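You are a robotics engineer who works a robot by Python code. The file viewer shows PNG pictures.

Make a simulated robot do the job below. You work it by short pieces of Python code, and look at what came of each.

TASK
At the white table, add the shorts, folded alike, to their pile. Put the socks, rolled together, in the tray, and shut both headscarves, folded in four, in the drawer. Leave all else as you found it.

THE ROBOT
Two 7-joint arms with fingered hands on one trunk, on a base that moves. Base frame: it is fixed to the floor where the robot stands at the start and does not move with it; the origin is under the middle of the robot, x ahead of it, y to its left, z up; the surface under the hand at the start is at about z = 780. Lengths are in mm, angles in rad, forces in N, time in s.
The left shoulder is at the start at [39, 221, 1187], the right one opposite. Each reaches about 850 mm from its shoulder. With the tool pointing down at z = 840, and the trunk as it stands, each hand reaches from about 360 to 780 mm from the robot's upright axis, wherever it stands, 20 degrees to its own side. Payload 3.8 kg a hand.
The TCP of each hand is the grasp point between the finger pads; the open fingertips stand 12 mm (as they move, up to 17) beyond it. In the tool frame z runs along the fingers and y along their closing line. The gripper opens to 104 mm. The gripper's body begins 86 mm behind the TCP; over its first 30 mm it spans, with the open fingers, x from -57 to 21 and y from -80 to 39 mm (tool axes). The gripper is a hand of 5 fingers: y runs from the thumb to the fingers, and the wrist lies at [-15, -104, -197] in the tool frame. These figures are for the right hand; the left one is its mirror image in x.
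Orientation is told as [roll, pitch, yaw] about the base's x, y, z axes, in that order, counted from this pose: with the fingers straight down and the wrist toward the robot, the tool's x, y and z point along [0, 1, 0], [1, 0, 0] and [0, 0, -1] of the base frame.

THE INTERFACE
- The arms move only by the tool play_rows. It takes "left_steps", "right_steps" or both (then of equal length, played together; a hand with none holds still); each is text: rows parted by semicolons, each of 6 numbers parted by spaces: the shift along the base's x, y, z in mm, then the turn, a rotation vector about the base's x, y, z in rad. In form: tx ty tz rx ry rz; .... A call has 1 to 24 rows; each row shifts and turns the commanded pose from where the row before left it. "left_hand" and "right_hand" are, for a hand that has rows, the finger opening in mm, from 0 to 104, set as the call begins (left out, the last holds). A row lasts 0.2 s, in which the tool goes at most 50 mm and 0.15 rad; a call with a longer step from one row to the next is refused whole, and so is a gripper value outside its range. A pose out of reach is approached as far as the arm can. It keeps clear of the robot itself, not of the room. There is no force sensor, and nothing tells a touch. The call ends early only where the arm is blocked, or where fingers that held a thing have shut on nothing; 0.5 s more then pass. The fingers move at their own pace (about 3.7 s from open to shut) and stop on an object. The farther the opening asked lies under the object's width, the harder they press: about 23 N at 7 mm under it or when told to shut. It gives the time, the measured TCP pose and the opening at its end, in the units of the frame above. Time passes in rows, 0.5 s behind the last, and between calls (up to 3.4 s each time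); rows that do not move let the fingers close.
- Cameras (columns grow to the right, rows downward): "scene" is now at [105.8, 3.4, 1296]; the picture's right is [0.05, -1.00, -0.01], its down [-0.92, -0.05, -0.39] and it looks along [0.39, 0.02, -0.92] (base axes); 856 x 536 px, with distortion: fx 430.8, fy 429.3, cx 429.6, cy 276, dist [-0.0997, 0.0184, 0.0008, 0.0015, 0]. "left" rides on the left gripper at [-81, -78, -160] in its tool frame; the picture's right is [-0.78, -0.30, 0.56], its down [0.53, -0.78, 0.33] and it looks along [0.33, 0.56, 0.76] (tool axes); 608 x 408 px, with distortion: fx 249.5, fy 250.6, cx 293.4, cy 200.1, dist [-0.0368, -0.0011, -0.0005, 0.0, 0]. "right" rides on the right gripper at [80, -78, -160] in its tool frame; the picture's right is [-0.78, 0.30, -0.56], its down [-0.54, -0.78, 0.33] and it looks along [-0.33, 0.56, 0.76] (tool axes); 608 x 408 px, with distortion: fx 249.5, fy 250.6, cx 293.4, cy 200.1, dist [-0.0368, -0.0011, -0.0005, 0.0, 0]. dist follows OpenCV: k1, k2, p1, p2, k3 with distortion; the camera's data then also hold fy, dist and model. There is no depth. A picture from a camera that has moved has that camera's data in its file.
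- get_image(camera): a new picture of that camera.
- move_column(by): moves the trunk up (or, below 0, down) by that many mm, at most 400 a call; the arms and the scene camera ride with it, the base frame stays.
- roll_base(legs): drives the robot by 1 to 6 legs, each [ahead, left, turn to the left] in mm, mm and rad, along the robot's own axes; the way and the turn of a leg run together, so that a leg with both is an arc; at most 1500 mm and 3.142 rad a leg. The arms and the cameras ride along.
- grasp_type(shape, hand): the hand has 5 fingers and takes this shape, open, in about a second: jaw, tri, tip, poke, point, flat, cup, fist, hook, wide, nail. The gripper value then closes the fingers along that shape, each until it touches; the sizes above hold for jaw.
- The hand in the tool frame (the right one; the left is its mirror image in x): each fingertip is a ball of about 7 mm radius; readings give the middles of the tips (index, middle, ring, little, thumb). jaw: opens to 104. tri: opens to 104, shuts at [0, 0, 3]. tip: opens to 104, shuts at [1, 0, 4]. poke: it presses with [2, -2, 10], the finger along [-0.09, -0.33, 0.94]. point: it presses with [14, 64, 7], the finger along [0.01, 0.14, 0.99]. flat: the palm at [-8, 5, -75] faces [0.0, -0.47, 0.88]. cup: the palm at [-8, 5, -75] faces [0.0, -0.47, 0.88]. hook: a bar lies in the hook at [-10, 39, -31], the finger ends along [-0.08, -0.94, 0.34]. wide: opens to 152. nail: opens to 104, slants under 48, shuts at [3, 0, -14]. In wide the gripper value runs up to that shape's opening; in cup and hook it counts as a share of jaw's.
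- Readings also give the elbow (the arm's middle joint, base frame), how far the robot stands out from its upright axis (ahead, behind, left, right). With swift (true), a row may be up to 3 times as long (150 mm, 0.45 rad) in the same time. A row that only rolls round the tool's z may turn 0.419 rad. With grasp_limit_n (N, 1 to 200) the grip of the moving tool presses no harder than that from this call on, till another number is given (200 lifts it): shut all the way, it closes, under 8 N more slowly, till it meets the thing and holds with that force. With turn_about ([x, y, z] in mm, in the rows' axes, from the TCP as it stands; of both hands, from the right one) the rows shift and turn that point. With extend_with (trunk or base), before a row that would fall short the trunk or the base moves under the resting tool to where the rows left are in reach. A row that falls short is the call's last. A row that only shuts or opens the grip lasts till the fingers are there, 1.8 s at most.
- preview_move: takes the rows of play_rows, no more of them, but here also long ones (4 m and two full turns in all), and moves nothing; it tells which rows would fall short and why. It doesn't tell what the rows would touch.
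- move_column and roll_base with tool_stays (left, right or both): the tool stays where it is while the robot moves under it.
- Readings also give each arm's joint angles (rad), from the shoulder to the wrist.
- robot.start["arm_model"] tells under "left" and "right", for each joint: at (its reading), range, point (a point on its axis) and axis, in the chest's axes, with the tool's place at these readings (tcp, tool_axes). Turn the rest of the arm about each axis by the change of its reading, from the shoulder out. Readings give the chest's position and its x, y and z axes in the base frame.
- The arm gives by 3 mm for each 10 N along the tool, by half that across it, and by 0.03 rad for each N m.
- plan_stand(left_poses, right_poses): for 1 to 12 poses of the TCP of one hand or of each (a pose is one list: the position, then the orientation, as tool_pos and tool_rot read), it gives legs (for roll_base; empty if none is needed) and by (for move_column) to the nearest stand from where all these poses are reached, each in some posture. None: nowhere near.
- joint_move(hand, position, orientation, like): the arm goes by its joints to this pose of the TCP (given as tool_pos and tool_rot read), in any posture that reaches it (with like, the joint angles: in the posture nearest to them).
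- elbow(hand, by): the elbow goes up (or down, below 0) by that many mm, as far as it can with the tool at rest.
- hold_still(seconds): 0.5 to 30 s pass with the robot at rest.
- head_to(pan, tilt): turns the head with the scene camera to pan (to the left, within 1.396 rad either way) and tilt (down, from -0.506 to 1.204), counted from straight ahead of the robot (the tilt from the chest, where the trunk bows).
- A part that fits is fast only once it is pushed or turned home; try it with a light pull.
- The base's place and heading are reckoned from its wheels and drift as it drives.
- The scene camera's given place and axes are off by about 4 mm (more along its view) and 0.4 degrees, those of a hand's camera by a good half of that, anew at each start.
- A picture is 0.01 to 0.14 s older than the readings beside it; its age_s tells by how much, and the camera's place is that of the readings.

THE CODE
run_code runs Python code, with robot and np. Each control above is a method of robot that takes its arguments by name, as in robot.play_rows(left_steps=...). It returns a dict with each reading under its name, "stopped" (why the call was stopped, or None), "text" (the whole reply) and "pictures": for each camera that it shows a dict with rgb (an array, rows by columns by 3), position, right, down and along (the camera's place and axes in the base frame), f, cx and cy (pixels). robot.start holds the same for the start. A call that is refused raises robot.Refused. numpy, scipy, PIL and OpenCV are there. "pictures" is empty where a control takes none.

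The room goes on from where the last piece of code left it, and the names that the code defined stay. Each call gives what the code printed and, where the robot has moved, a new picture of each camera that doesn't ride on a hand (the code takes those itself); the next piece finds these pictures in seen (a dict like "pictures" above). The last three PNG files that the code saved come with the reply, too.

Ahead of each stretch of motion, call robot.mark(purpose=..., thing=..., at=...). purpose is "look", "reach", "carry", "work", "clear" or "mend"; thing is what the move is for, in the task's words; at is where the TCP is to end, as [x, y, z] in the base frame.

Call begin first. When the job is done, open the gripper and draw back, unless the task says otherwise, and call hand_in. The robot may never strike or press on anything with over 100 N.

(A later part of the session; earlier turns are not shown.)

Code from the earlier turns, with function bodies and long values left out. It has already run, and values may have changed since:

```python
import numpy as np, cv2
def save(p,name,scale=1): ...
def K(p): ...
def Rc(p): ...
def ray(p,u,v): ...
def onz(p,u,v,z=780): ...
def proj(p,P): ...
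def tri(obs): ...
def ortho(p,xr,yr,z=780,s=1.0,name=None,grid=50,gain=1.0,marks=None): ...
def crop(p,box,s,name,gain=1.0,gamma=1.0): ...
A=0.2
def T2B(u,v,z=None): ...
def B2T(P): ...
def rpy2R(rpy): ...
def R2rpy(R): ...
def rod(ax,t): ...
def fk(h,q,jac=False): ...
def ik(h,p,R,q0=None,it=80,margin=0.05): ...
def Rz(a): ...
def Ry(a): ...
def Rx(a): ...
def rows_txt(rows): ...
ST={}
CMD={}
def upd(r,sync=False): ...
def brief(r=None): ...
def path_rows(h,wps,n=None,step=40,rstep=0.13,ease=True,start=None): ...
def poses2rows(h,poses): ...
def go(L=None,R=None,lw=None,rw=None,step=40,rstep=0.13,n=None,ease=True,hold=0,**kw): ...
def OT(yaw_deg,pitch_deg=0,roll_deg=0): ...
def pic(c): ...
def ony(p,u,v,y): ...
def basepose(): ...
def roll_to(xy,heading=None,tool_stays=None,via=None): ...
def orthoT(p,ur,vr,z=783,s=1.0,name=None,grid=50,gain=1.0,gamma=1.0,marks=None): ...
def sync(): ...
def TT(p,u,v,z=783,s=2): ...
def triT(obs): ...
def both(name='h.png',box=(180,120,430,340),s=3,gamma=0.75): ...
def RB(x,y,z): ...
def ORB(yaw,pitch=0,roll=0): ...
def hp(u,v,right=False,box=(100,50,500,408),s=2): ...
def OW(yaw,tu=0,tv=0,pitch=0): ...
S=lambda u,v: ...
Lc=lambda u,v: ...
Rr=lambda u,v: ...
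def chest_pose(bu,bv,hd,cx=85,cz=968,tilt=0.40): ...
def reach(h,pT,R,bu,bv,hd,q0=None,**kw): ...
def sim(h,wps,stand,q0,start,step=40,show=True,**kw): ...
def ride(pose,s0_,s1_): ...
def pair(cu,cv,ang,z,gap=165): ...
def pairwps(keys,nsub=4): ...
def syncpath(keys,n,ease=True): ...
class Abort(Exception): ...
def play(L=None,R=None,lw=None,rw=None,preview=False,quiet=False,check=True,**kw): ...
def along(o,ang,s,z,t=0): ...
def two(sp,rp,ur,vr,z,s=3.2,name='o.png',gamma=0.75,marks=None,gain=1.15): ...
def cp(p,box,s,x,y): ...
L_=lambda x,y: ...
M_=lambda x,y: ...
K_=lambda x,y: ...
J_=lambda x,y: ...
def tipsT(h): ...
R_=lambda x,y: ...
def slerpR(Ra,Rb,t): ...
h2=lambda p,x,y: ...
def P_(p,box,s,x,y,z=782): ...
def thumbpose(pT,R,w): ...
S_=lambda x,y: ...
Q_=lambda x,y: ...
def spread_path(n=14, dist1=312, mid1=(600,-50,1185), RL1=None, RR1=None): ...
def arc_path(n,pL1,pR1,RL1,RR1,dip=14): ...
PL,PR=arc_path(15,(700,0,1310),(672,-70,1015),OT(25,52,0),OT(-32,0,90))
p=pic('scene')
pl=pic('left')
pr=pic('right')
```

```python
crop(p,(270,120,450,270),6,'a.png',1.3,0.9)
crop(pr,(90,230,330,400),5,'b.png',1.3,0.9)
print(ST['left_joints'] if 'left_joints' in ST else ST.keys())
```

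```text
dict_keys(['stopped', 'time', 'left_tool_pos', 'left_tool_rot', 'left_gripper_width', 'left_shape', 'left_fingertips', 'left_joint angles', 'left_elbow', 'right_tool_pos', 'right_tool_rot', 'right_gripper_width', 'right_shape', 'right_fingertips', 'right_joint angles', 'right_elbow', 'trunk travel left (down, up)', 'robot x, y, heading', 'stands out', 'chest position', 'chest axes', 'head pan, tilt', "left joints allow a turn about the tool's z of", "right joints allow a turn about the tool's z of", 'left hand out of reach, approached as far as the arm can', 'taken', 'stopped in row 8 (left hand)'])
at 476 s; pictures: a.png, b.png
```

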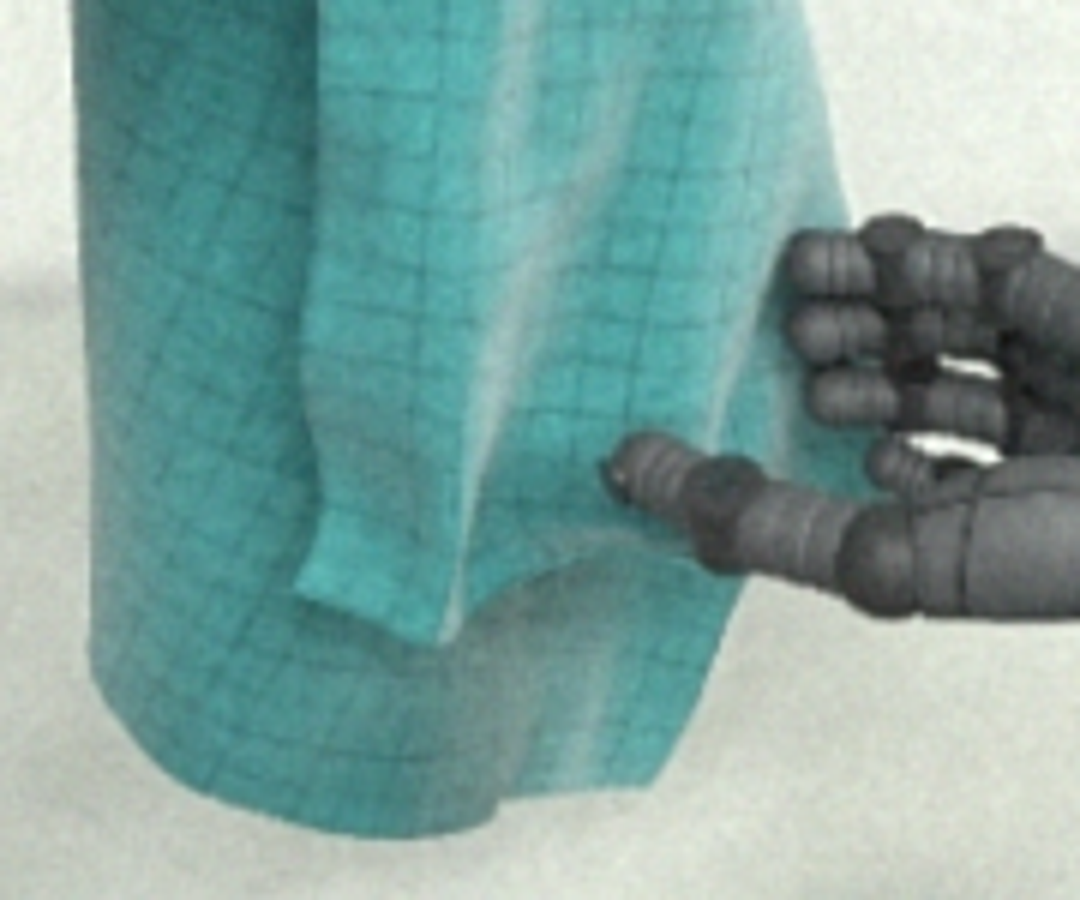

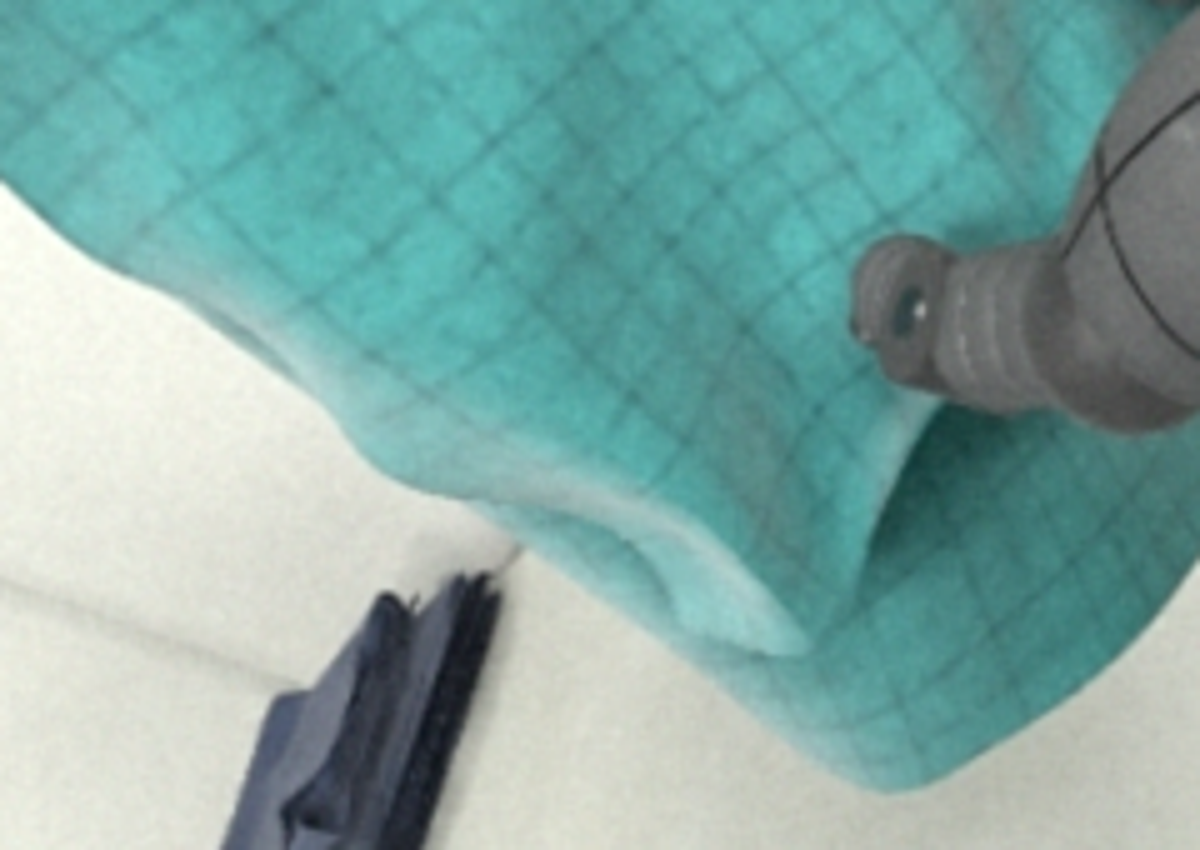

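```python
b1=(270,120); b2=(90,230)
print('corner',triT([cp(p,b1,6,296,590),cp(pr,b2,5,675,628)]))
print('kink',triT([cp(p,b1,6,445,643),cp(pr,b2,5,808,650)]))
print('edge up',triT([cp(p,b1,6,322,510),cp(pr,b2,5,635,545)]))
print('edge 2',triT([cp(p,b1,6,570,560),cp(pr,b2,5,930,420)]))
print(tipsT('right'))
print(np.round(ST['left_joint angles'],2), ST["left joints allow a turn about the tool's z of"])
print(np.round(ST['right_joint angles'],2))
for h in ('left','right'): print([np.round(j['range'],2).tolist() for j in robot.start['arm_model'][h]['joints']] if 'joints' in robot.start['arm_model'][h] else robot.start['arm_model'][h].keys())
```

```text
corner (array([ 633.4,   25.2, 1003.9]), array([3.8, 3.8]))
kink (array([621. ,  -3.1, 996.9]), array([2.6, 2.6]))
edge up (array([ 639.5,   18.2, 1017.2]), array([3.1, 3.1]))
edge 2 (array([646.6, -27. , 994.1]), array([1.8, 1.8]))
[[ 704.7  -84.1 1019.8]
 [ 703.9  -84.1 1003.5]
 [ 702.3  -86.5  987.5]
 [ 698.7  -99.5  971.5]
 [ 644.   -47.4 1014.8]]
[ 1.74  0.26 -1.17  1.68  0.   -1.88  1.15] [3.142, -0.873]
[ 0.18  0.15 -0.37  1.96  0.02 -0.4   1.72]
dict_keys(['at', 'range', 'point', 'axis', 'slides', 'tcp', 'tool_axes'])
dict_keys(['at', 'range', 'point', 'axis', 'slides', 'tcp', 'tool_axes'])
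at 476 s; pictures: none, as the robot has not moved
```

```python
from scipy.spatial.transform import Rotation as Ro
print(np.round(robot.start['arm_model']['left']['range'],2).tolist())
print(np.round(robot.start['arm_model']['right']['range'],2).tolist())
def seam(R):
    Rt=Rz(-A)@R; b=(Rt[:,2]-Rt[:,0])/np.sqrt(2); n=-Rt[:,1]; d=np.array([0,0,-1.])
    k=np.cross(b,d); ang=np.arccos(b@d); n2=Ro.from_rotvec(k/np.linalg.norm(k)*ang).apply(n)
    return np.degrees(np.arctan2(n2[1],n2[0]))%360, np.degrees(ang)
print(seam(CMD['left'][1]))
bp=basepose(); bT=B2T(np.r_[bp[:2],0]); print(bT)
kw=dict(cx=0,cz=1190,tilt=0.1)
for pos in [(690,0,1290),(660,40,1280),(690,80,1290)]:
  for yaw in (70,85,100):
    for pitch in (0,20,40):
      for roll in (0,-25):
        R=OT(yaw,pitch,roll)
        q,_=None,None
        q=np.array(ST['left_joint angles']); P=path_rows('left',[(T2B(*pos),R)],10,40)
        emax=0
        for p_,R_ in P:
            q,e,W=reach('left',B2T(p_),R_,bT[0],bT[1],bp[2],q0=q,**kw); emax=max(emax,e)
        if emax<2: print(pos,yaw,pitch,roll,np.round(seam(R)),q.round(2),W[3].round())
```

```text
[[-1.15, 2.97], [-0.4, 2.57], [-2.57, 2.57], [0.03, 2.51], [-2.86, 2.86], [-2.01, 2.01], [-3.0, 3.0]]
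[[-1.15, 2.97], [-0.4, 2.57], [-2.57, 2.57], [0.03, 2.51], [-2.86, 2.86], [-2.01, 2.01], [-3.0, 3.0]]
(np.float64(182.15704932761443), np.float64(64.19317098966519))
[102.9889017  -49.65043935   0.        ]
(690, 0, 1290) 70 0 -25 [250.  70.] [ 2.19  0.15 -1.47  1.12  1.15 -1.98  2.11] [ 395.  187. 1334.]
(690, 0, 1290) 70 40 -25 [221.  75.] [ 1.38 -0.33 -0.62  1.29 -0.98 -1.98  1.09] [ 408.   61. 1132.]
(660, 40, 1280) 70 0 0 [250.  45.] [ 2.44 -0.03 -2.07  0.79  1.79 -1.98  1.72] [ 361.  138. 1379.]
(660, 40, 1280) 70 0 -25 [250.  70.] [ 2.24  0.35 -1.54  1.4   1.27 -1.98  2.21] [ 380.  245. 1341.]
(660, 40, 1280) 70 20 0 [242.  48.] [ 2.49 -0.13 -2.2   0.92  1.65 -1.98  1.77] [ 351.  112. 1384.]
(660, 40, 1280) 70 40 -25 [221.  75.] [ 1.23 -0.28 -0.59  1.56 -1.09 -1.98  0.94] [ 403.   77. 1091.]
(690, 80, 1290) 70 0 0 [250.  45.] [ 2.36 -0.03 -2.02  0.59  1.63 -1.98  1.55] [ 376.  137. 1360.]
(690, 80, 1290) 70 0 -25 [250.  70.] [ 2.16  0.39 -1.44  1.31  1.13 -1.98  2.06] [ 388.  256. 1323.]
(690, 80, 1290) 70 20 0 [242.  48.] [ 2.4  -0.05 -2.1   0.82  1.45 -1.98  1.65] [ 369.  131. 1368.]
(690, 80, 1290) 70 20 -25 [236.  71.] [ 2.26  0.34 -1.67  1.43  1.   -1.98  2.05] [ 380.  241. 1343.]
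(690, 80, 1290) 70 40 -25 [221.  75.] [ 1.32 -0.11 -0.61  1.53 -0.88 -1.98  1.  ] [ 421.  123. 1110.]
(690, 80, 1290) 85 0 -25 [265.  70.] [ 2.33  0.25 -1.74  1.14  1.36 -1.98  2.27] [ 374.  216. 1361.]
(690, 80, 1290) 85 40 -25 [236.  75.] [ 1.36 -0.32 -0.47  1.23 -1.24 -1.98  1.06] [ 410.   69. 1127.]
at 476 s; pictures: none, as the robot has not moved
```

```python
print(ST['trunk travel left (down, up)'])
def chk(h,wps,q0=None,start=None,n=10):
    q=np.array(ST[h+'_joint angles'] if q0 is None else q0); P=path_rows(h,wps,n*len(wps),40,start=start); emax=0
    for p_,R_ in P:
        q,e,W=reach(h,B2T(p_),R_,bT[0],bT[1],bp[2],q0=q,**kw); emax=max(emax,e)
    return round(emax,1),q.round(2),W[3].round()
for pos,o in [((690,40,1250),(75,15,0)),((690,40,1230),(80,15,0)),((680,40,1230),(85,15,-10)),((700,60,1240),(85,15,-10)),((700,0,1240),(75,15,-10)),((700,40,1250),(80,20,-10))]:
    print(pos,o,np.round(seam(OT(*o))),chk('left',[(T2B(*pos),OT(*o))]))
    print(robot.preview_move(left_steps=rows_txt(poses2rows('left',path_rows('left',[(T2B(*pos),OT(*o))],14,40))))['text'].split('\n')[0][:200])
for pos in [(640,-20,940),(640,-60,940),(580,-20,940)]:
  for yaw in (-90,-100,-110,-120):
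    print(pos,yaw,chk('right',[(T2B(*pos),OT(yaw,0,90))]), robot.preview_move(right_steps=rows_txt(poses2rows('right',path_rows('right',[(T2B(*pos),OT(yaw,0,90))],14,40))))['text'].split('\n')[0][:100])
```

```text
[-261.0, 195.0]
(690, 40, 1250) (75, 15, 0) [249.  47.] (np.float64(0.3), array([ 2.33, -0.23, -2.26,  0.61,  1.68, -1.98,  1.71]), array([ 374.,   84., 1342.]))
every row is in reach
(690, 40, 1230) (80, 15, 0) [254.  47.] (np.float64(0.1), array([ 2.3 , -0.31, -2.45,  0.52,  1.86, -1.98,  1.75]), array([ 376.,   66., 1328.]))
every row is in reach
(680, 40, 1230) (85, 15, -10) [257.  56.] (np.float64(62.6), array([ 2.08, -0.37, -1.75,  0.06,  1.01, -1.98,  1.61]), array([ 384.,   39., 1286.]))
every row is in reach
(700, 60, 1240) (85, 15, -10) [257.  56.] (np.float64(45.6), array([ 2.08, -0.37, -1.68,  0.06,  0.9 , -1.98,  1.6 ]), array([ 383.,   39., 1288.]))
every row is in reach
(700, 0, 1240) (75, 15, -10) [247.  56.] (np.float64(29.8), array([ 2.31, -0.2 , -2.07,  0.73,  1.51, -1.93,  1.93]), array([ 377.,   89., 1342.]))
every row is in reach
(700, 40, 1250) (80, 20, -10) [250.  57.] (np.float64(38.6), array([ 2.32, -0.16, -2.13,  0.77,  1.48, -1.98,  1.94]), array([ 378.,  101., 1346.]))
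every row is in reach
(640, -20, 940) -90 (np.float64(35.6), array([ 0.41, -0.18, -0.94,  1.33, -1.4 , -1.61,  2.97]), array([ 196., -150.,  924.])) right hand would fall short: row 13, 14 (row 13: the arm would meet the robot's body; short by 4.0 m
(640, -20, 940) -100 (np.float64(26.6), array([ 0.4 , -0.37, -0.8 ,  1.21, -1.58, -1.66,  2.97]), array([ 241., -145.,  940.])) right hand would fall short: row 12, 13, 14 (row 12: the arm would meet the robot's body; short by 6
(640, -20, 940) -110 (np.float64(42.7), array([ 0.54, -0.37, -0.88,  1.1 , -1.45, -1.89,  2.97]), array([ 273., -143.,  956.])) right hand would fall short: row 11, 12, 13, 14 (row 11: the arm would meet the robot's body; short 
(640, -20, 940) -120 (np.float64(65.1), array([ 0.58, -0.37, -0.86,  1.07, -1.44, -1.98,  2.97]), array([ 281., -143.,  961.])) right hand would fall short: row 10, 11, 12, 13, 14 (row 10: the arm would meet the robot's body; sh
(640, -60, 940) -90 (np.float64(7.1), array([ 0.26, -0.21, -0.77,  1.46, -1.57, -1.43,  2.97]), array([ 210., -191.,  912.])) every row is in reach
(640, -60, 940) -100 (np.float64(18.4), array([ 0.28, -0.37, -0.67,  1.32, -1.71, -1.53,  2.97]), array([ 214., -147.,  930.])) right hand would fall short: row 13 (row 13: joint 7 at its end (1 is at the shoulder); short by 5.0
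(640, -60, 940) -110 (np.float64(29.9), array([ 0.44, -0.37, -0.74,  1.18, -1.59, -1.78,  2.97]), array([ 252., -146.,  944.])) right hand would fall short: row 12, 13, 14 (row 12: the arm would meet the robot's body; short by 6
(640, -60, 940) -120 (np.float64(46.1), array([ 0.56, -0.37, -0.79,  1.07, -1.49, -1.98,  2.97]), array([ 280., -145.,  959.])) right hand would fall short: row 11, 12, 13, 14 (row 11: joint 7 at its end (1 is at the shoulder); 
(580, -20, 940) -90 (np.float64(6.3), array([ 0.24, -0.2 , -0.96,  1.49, -1.57, -1.62,  2.97]), array([ 198., -190.,  910.])) every row is in reach
(580, -20, 940) -100 (np.float64(38.9), array([ 0.2 , -0.36, -0.8 ,  1.31, -1.77, -1.68,  2.97]), array([ 248., -190.,  924.])) right hand would fall short: row 13, 14 (row 13: the arm would meet the robot's body; short by 7.0 m
(580, -20, 940) -110 (np.float64(27.4), array([ 0.42, -0.37, -0.95,  1.19, -1.55, -1.98,  2.97]), array([ 242., -142.,  942.])) right hand would fall short: row 12, 13, 14 (row 12: the arm would meet the robot's body; short by 9
(580, -20, 940) -120 (np.float64(54.1), array([ 0.38, -0.37, -0.87,  1.21, -1.62, -1.98,  2.97]), array([ 235., -143.,  938.])) right hand would fall short: row 11, 12, 13, 14 (row 11: the arm would meet the robot's body; short
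at 478 s; pictures: scene
```

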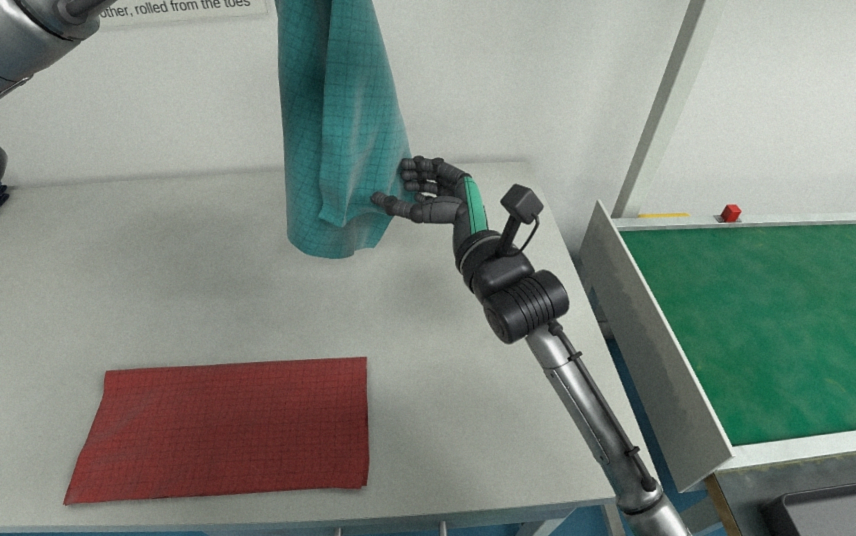

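```python
def pv2(Lw,Rw,n=16):
    a={}
    if Lw: a['left_steps']=rows_txt(poses2rows('left',path_rows('left',Lw,n,40)))
    if Rw: a['right_steps']=rows_txt(poses2rows('right',path_rows('right',Rw,n,40)))
    t=robot.preview_move(**a)['text']
    return ' | '.join(l[:220] for l in t.split('\n') if 'fingertips' not in l)
for lp,lo in [((690,0,1275),(75,15,0)),((690,0,1265),(80,15,-5)),((690,-20,1260),(80,15,-10)),((690,10,1270),(85,15,-10))]:
    print(lp,lo,pv2([(T2B(*lp),OT(*lo))],None))
for ro in [(-100,0,65),(-110,0,65),(-120,0,60),(-110,-15,70),(-120,-15,70)]:
    R=OT(*ro); g=T2B(645,-68,972); pre=g-70*R[:,2]
    print(ro,chk('right',[(pre,R),(g,R)]),pv2(None,[(pre,R),(g,R)],20))
```

```text
(690, 0, 1275) (75, 15, 0) every row is in reach
(690, 0, 1265) (80, 15, -5) every row is in reach
(690, -20, 1260) (80, 15, -10) every row is in reach
(690, 10, 1270) (85, 15, -10) every row is in reach
(-100, 0, 65) (np.float64(0.1), array([ 0.43, -0.37, -0.69,  1.48, -1.33, -1.74,  2.51]), array([ 251., -147.,  943.])) right hand would fall short: row 17 (row 17: the arm would meet the robot's body; short by 7.0 mm and 0.052 rad; another posture of the arm reaches the last pose; with extend_with the robot looks for a place from which t
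(-110, 0, 65) (np.float64(21.9), array([ 0.62, -0.37, -0.75,  1.27, -1.21, -1.97,  2.66]), array([ 293., -145.,  967.])) right hand would fall short: row 16, 17 (row 16: the arm would meet the robot's body; short by 6.0 mm and 0.087 rad; another posture of the arm reaches the last pose; with extend_with the robot looks for a place from whi
(-120, 0, 60) (np.float64(70.8), array([ 0.62, -0.37, -0.67,  1.26, -1.2 , -1.98,  2.66]), array([ 295., -147.,  968.])) right hand would fall short: row 14, 15, 16, 17 (row 14: the arm would meet the robot's body; short by 5.0 mm and 0.087 rad; another posture of the arm reaches the last pose; with extend_with the robot looks for a place 
(-110, -15, 70) (np.float64(4.2), array([ 0.54, -0.37, -0.71,  1.39, -1.19, -1.88,  2.86]), array([ 275., -146.,  956.])) right hand would fall short: row 16, 17 (row 16: the arm would meet the robot's body; short by 5.0 mm and 0.087 rad; another posture of the arm reaches the last pose; with extend_with the robot looks for a place from whi
(-120, -15, 70) (np.float64(45.6), array([ 0.62, -0.37, -0.71,  1.28, -1.15, -1.98,  2.97]), array([ 294., -146.,  967.])) right hand would fall short: row 15, 16, 17 (row 15: the arm would meet the robot's body; short by 6.0 mm and 0.087 rad; another posture of the arm reaches the last pose; with extend_with the robot looks for a place from
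at 478 s; pictures: scene
```

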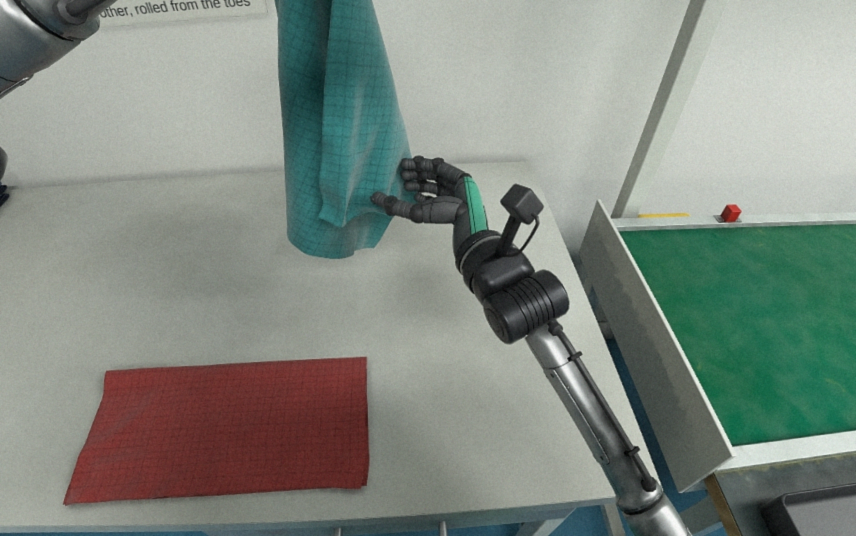

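```python
n=14
PR=path_rows('right',[(T2B(610,-105,1015),OT(-50,0,83)),(T2B(555,-105,1005),OT(-85,0,70))],n,40)
PL=[CMD['left']]*2+path_rows('left',[(T2B(690,-20,1270),OT(84,15,-10))],n-2,40)
play(PL,PR,preview=True)
robot.mark(purpose='reach',thing='teal headscarf',at=[float(x) for x in PR[-1][0]])
play(PL,PR)
p=pic('scene'); save(p,'s.png',1.5)
pr=pic('right'); save(pr,'r.png',1.5)
```

```text
every row is in reach
left pos [ 678.5  119.6 1272. ] T [ 688.7  -17.6 1272. ] rot [-0.194, -0.307, 1.6] w 0.0 err [-1.7  2.1  2. ] elbow [354.1, 106.0, 1319.9]
right pos [ 565.1    8.7 1004.4] T [ 555.6 -103.7 1004.4] rot [1.225, -0.002, -1.285] w 54.6 err [ 0.3  1.3 -0.6] elbow [230.9, -205.0, 895.9]
t 480.8 base [110.7, -28.2, 0.198] chest [112.8, -29.7, 1188.8] stopped None
at 482 s; pictures: scene, s.png, r.png
```

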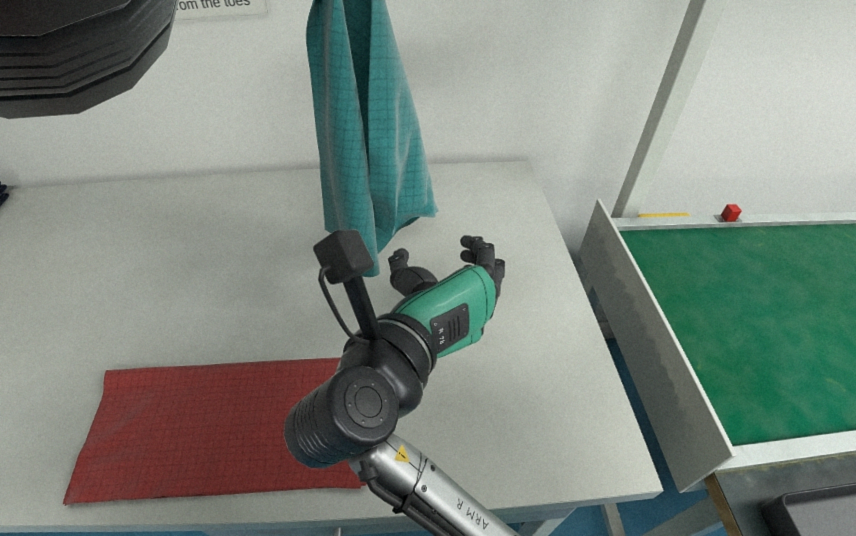

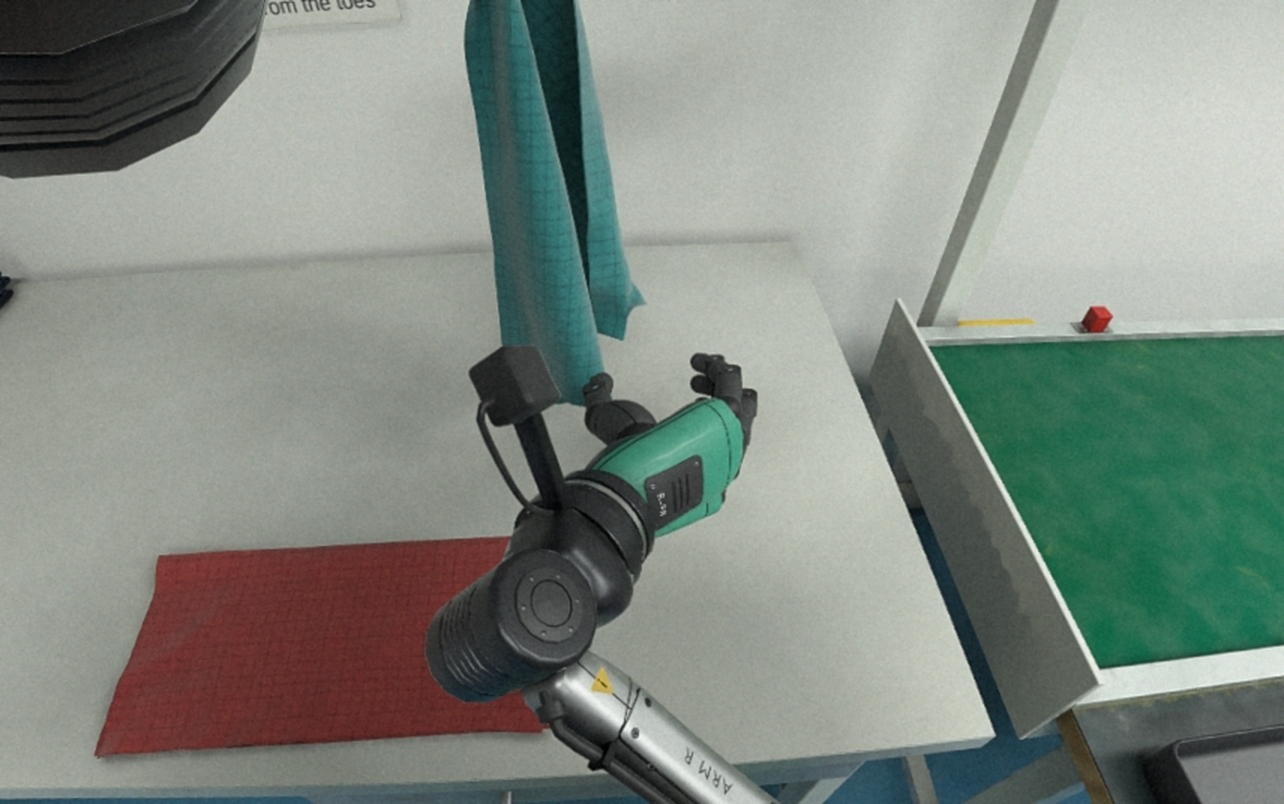

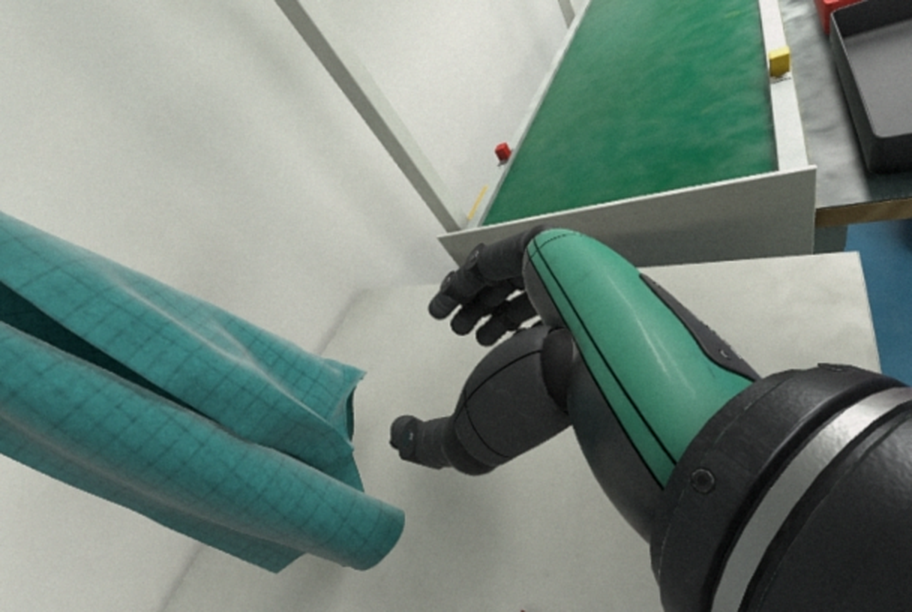

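```python
p=pic('scene'); pr=pic('right'); pl=pic('left')
crop(p,(340,140,460,260),8,'a.png',1.3,0.9)
crop(pr,(130,190,290,330),7,'b.png',1.3,0.9)
save(pl,'l.png',1.5)
```

```text
at 484 s; pictures: a.png, b.png, l.png
```

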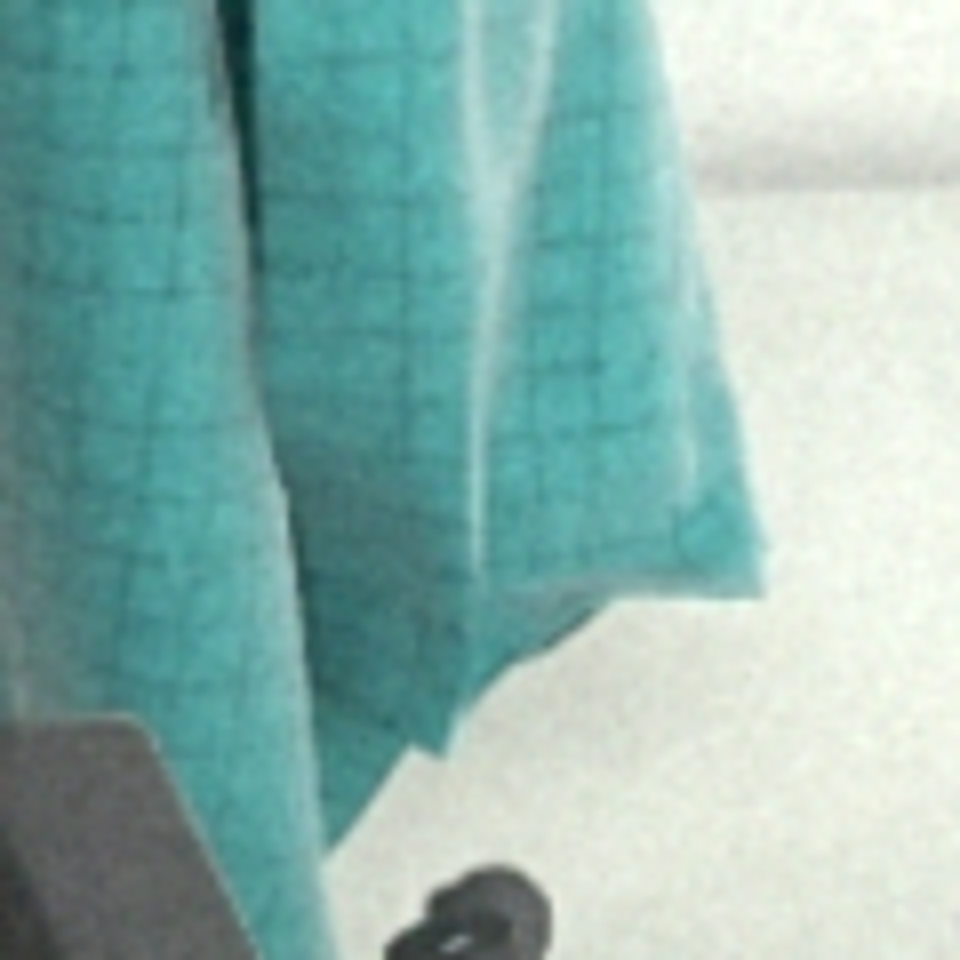

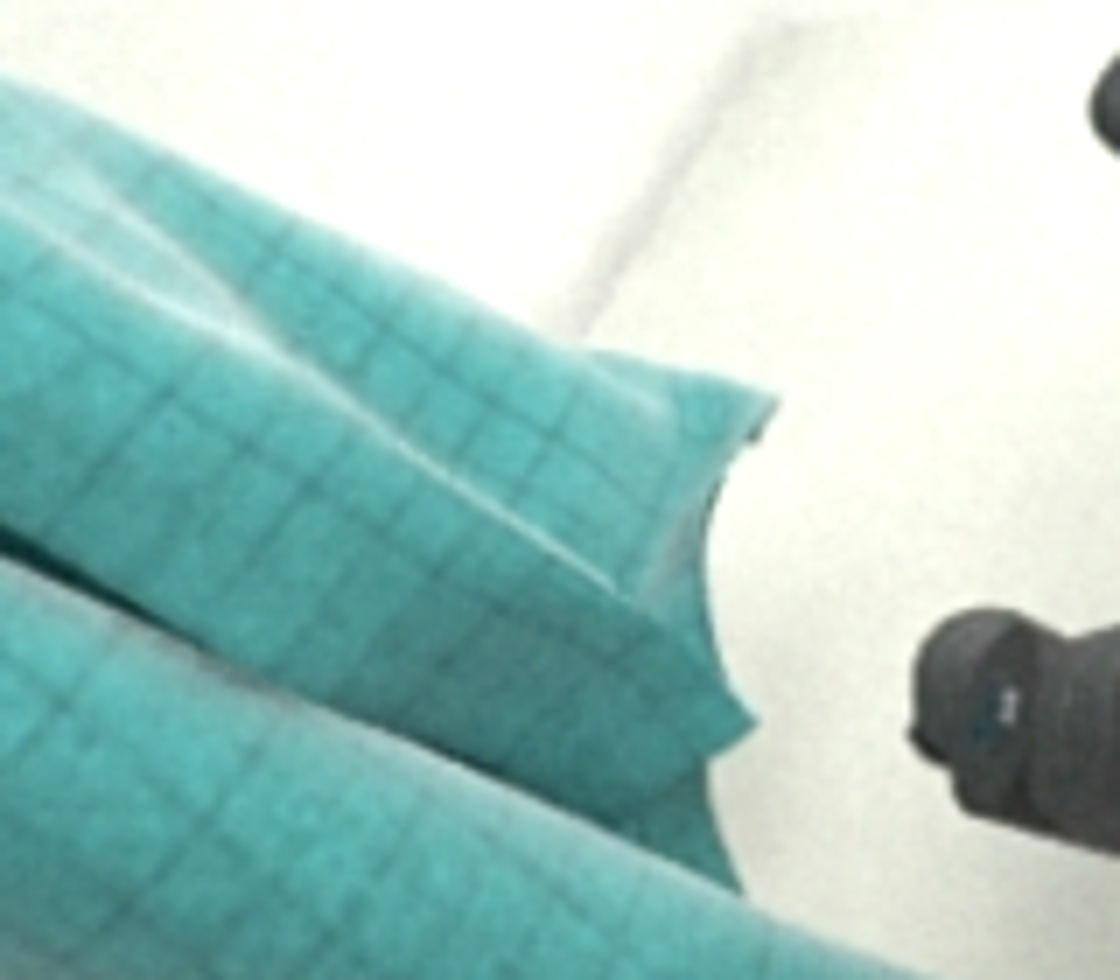

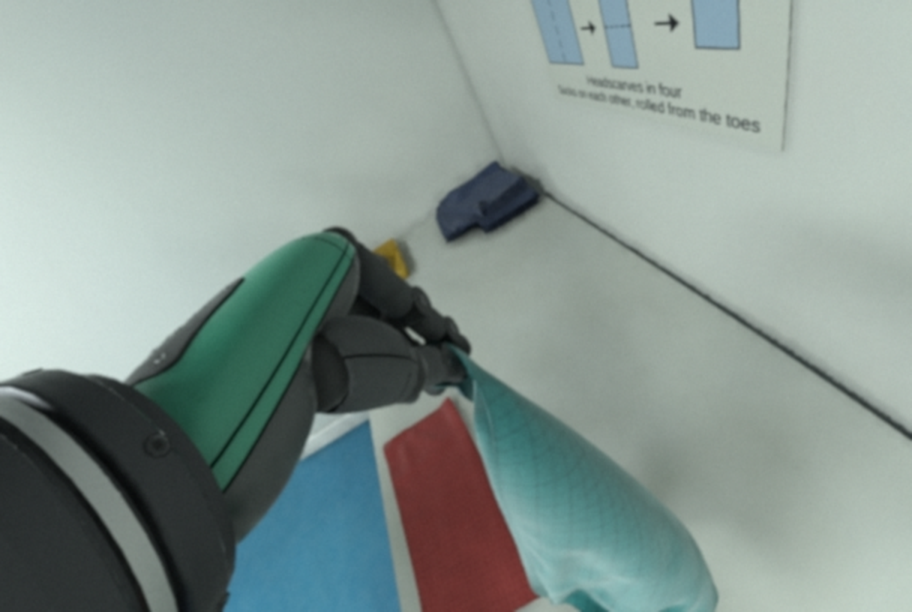

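```python
b1=(340,140); b2=(130,190)
print('kink1',triT([cp(p,b1,8,445,757),cp(pr,b2,7,757,722)]))
print('kink2',triT([cp(p,b1,8,765,597),cp(pr,b2,7,780,402)]))
print('crease top',triT([cp(p,b1,8,478,570),cp(pr,b2,7,615,588)]))
print('Y',triT([cp(p,b1,8,490,250),cp(pr,b2,7,265,345)]))
crop(p,(290,0,450,290),3.5,'a.png',1.3,0.8)
crop(pr,(0,130,290,400),3.6,'b.png',1.3,0.8)
crop(pl,(280,220,520,408),4.5,'l.png',1.1,1)
```

```text
kink1 (array([ 592.2,  -62. , 1001.5]), array([0.1, 0.1]))
kink2 (array([ 654.3, -113.8,  976. ]), array([0.2, 0.2]))
crease top (array([ 617.9,  -69.3, 1011.7]), array([1.8, 1.8]))
Y (array([ 625.8,  -72.9, 1060.7]), array([0.9, 0.9]))
at 484 s; pictures: a.png, b.png, l.png
```

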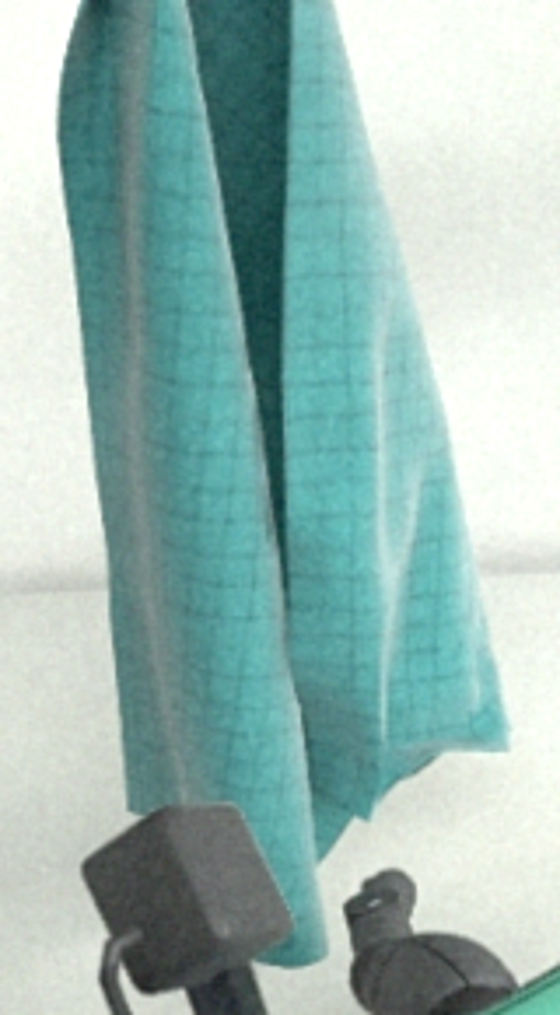

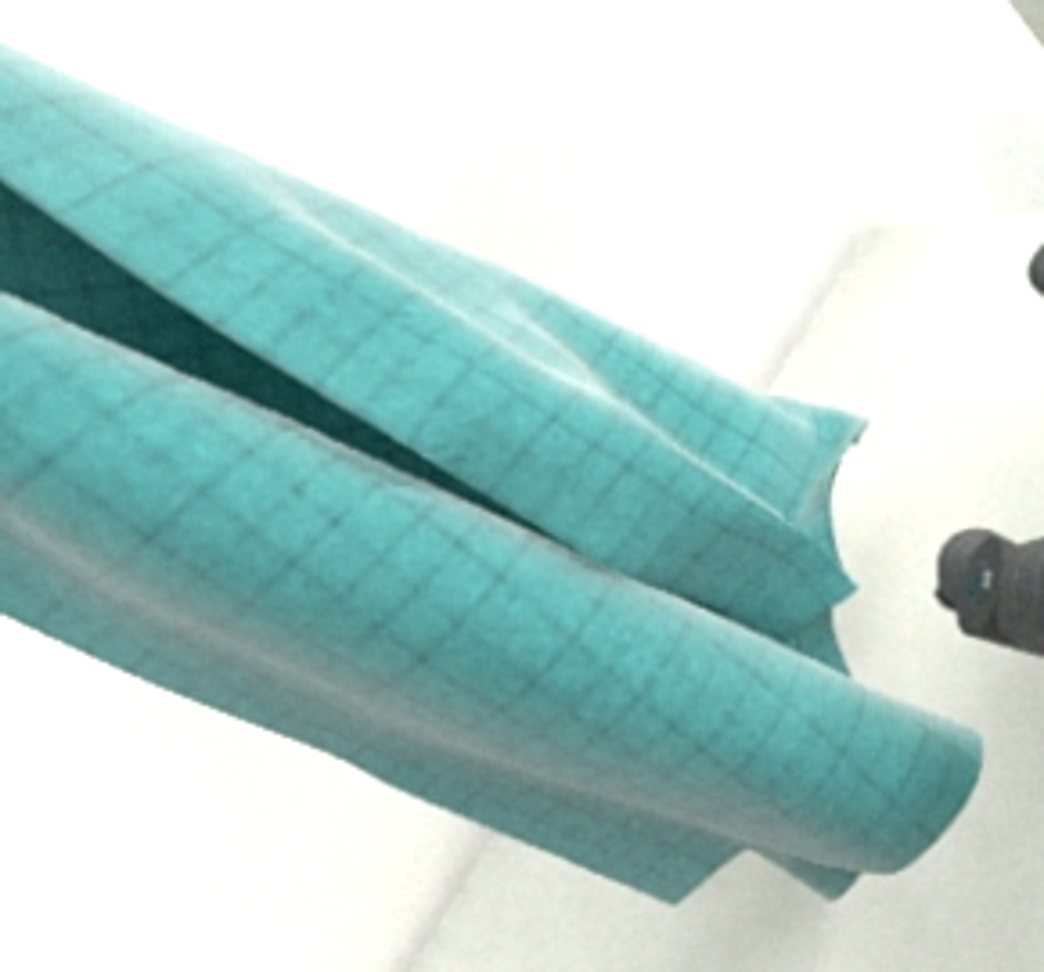

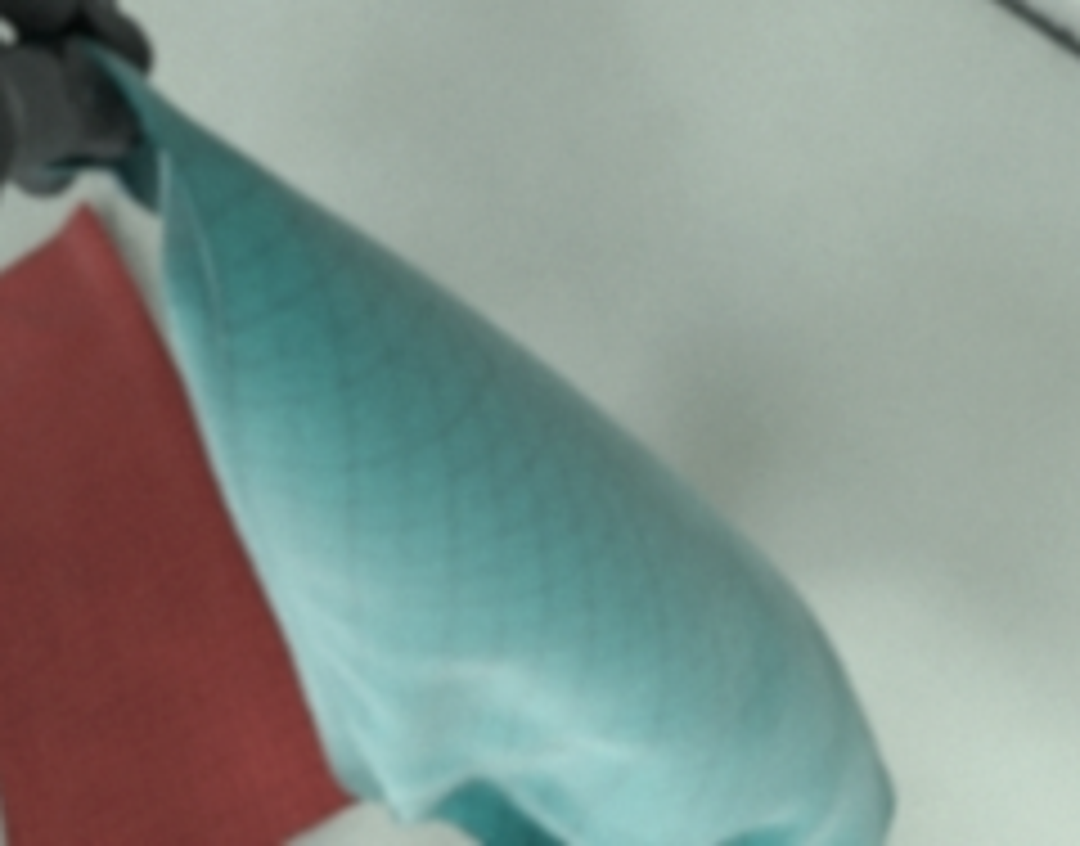

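```python
b3=(280,220)
print('kink1 3v',triT([cp(p,b1,8,445,757),cp(pr,b2,7,757,722),cp(pl,b3,4.5,405,820)]))
print('kink1 s+l',triT([cp(p,b1,8,445,757),cp(pl,b3,4.5,405,820)]))
print('D',triT([cp(p,(290,0),3.5,127,812),cp(pr,(0,130),3.6,675,905)]))
for X in [(592,-62,1001),(620,-66,980),(640,-70,965),(654,-114,976),(680,-120,955)]:
    print(X,[np.round((np.array(proj(q,T2B(*X))).ravel()-b)*s) for q,b,s in ((p,np.array(b1),8),(pr,np.array(b2),7),(pl,np.array(b3),4.5))])
print([B2T(q['position']).round() for q in (p,pr,pl)])
```

```text
kink1 3v (array([629.2, -63.7, 970.8]), array([2.1, 4. , 2.5]))
kink1 s+l (array([629.5, -61.5, 968.8]), array([0.6, 0.6]))
D (array([708.6,  33. , 914.7]), array([3.7, 3.7]))
(592, -62, 1001) [array([442., 758.]), array([757., 721.]), array([269., 872.])]
(620, -66, 980) [array([467., 737.]), array([748., 717.]), array([376., 848.])]
(640, -70, 965) [array([491., 724.]), array([746., 708.]), array([450., 835.])]
(654, -114, 976) [array([764., 596.]), array([778., 398.]), array([571., 980.])]
(680, -120, 955) [array([780., 594.]), array([781., 420.]), array([675., 961.])]
[array([ 233.,  -61., 1318.]), array([ 427.,  -37., 1135.]), array([ 716., -152., 1412.])]
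at 484 s; pictures: none, as the robot has not moved
```

```python
def seq(keys,n):
    # keys: list of (t, posT, (yaw,pitch,roll)); smooth in t
    ts=[k[0] for k in keys]; out=[]
    from scipy.interpolate import PchipInterpolator as PC
    f=PC(ts,[list(k[1])+list(k[2]) for k in keys])
    for i in range(1,n+1):
        t=i/n; s=0.35*t*t*(3-2*t)+0.65*t; x=f(s); out.append((T2B(*x[:3]),OT(*x[3:])))
    return out
PL=seq([(0,(690,-20,1270),(84,15,-10)),(0.5,(700,0,1300),(2,28,0)),(1,(690,10,1320),(-80,30,0))],24)
PR=path_rows('right',[(T2B(590,-190,990),OT(-25,0,90))],24,40)
print(max(np.linalg.norm(Ro.from_matrix(a[1]@b[1].T).as_rotvec()) for a,b in zip(PL[1:],PL[:-1])))
play(PL,PR,preview=True)
```

```text
0.14010845405052275
every row is in reach
at 484 s; pictures: scene
```

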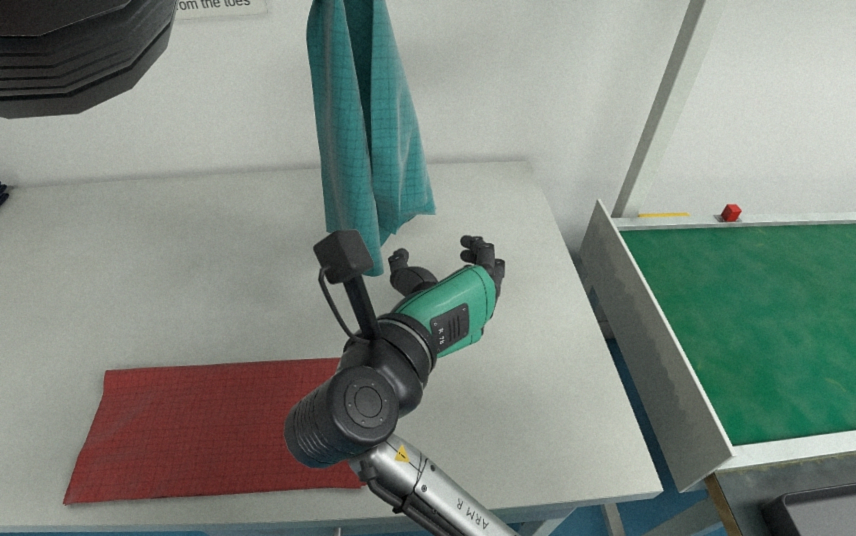

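```python
robot.mark(purpose='reach',thing='teal headscarf',at=[float(x) for x in PR[-1][0]])
play(PL,PR)
p=pic('scene'); pr=pic('right'); pl=pic('left')
save(p,'s.png',1.5); save(pr,'r.png',1.5); save(pl,'l.png',1.5)
```

```text
left pos [ 671.7  148.1 1321.7] T [ 687.7   11.7 1321.7] rot [0.005, -0.564, -1.276] w 0.0 err [-2.6  1.2  1.7] elbow [342.9, 349.1, 1269.2]
right pos [616.3 -68.1 988.3] T [ 590.5 -189.2  988.3] rot [1.567, 0.002, -0.237] w 54.6 err [ 0.3  0.9 -1.7] elbow [218.0, -450.2, 982.1]
t 489.5 base [110.8, -28.2, 0.198] chest [113.0, -30.3, 1189.2] stopped None
at 490 s; pictures: scene, s.png, r.png, l.png
```

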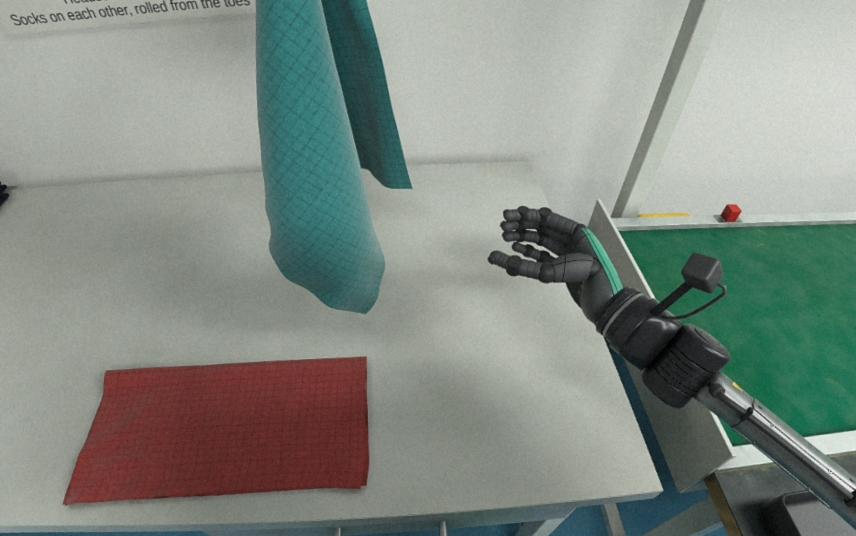

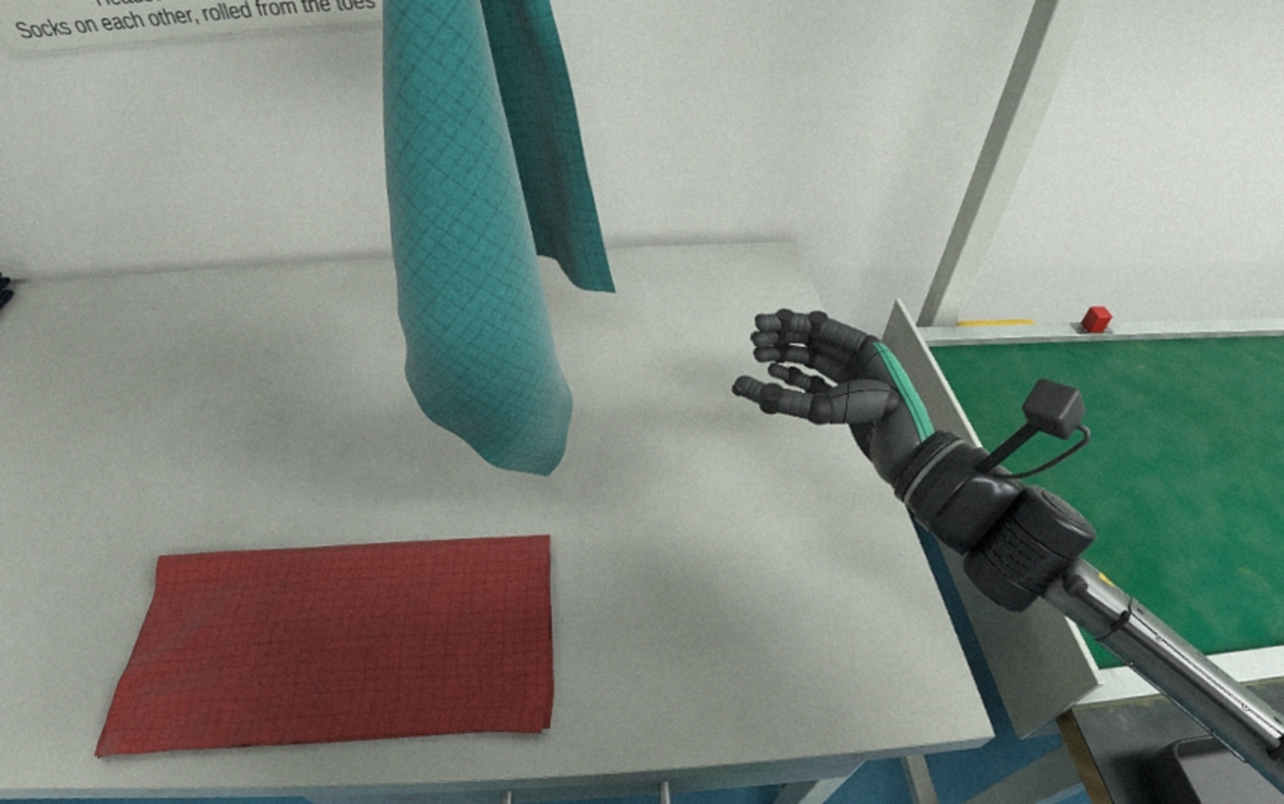

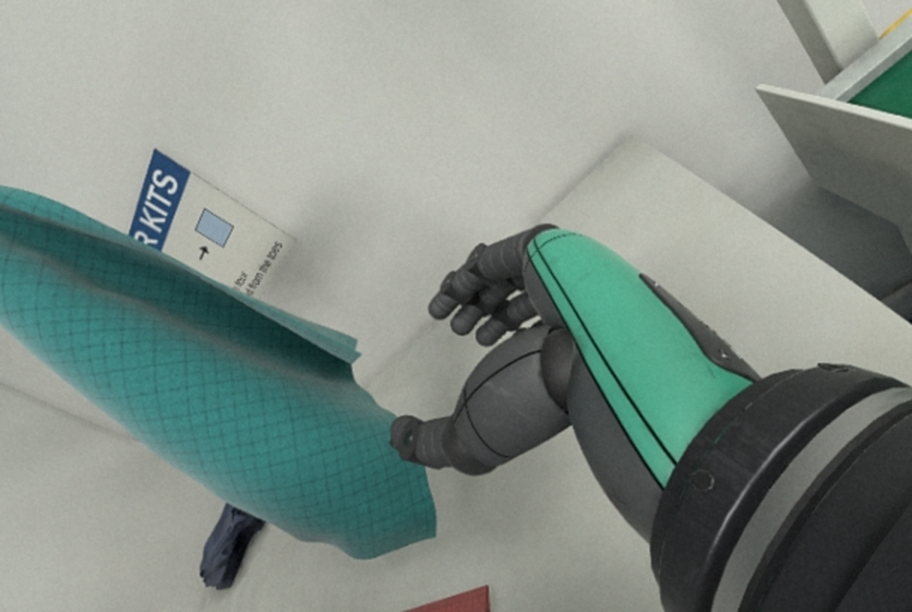

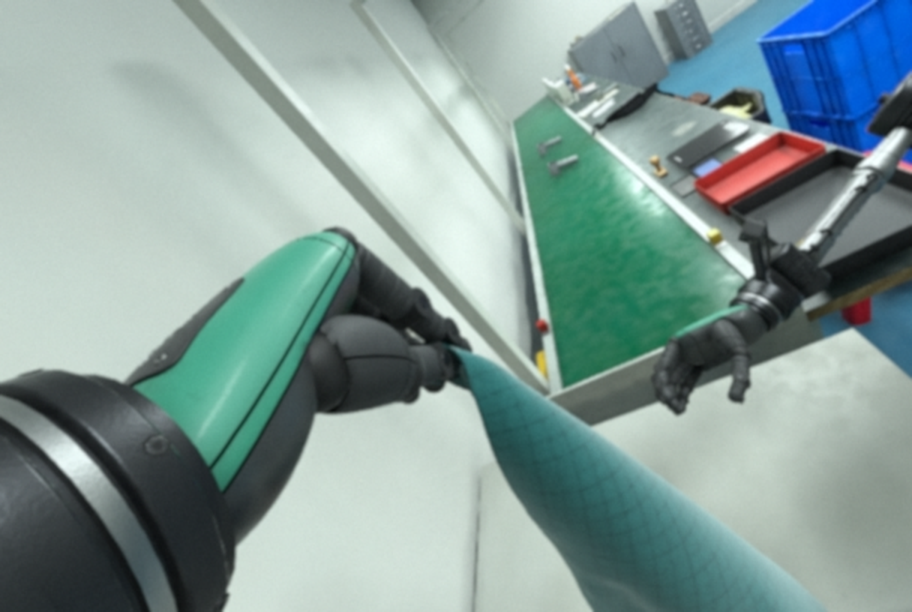

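```python
p=pic('scene'); pr=pic('right')
b1=(330,100); b2=(150,170)
crop(p,b1+(450,220),8,'a.png',1.3,0.8)
crop(pr,b2+(290,290),8,'b.png',1.3,0.8)
```

```text
at 494 s; pictures: a.png, b.png
```

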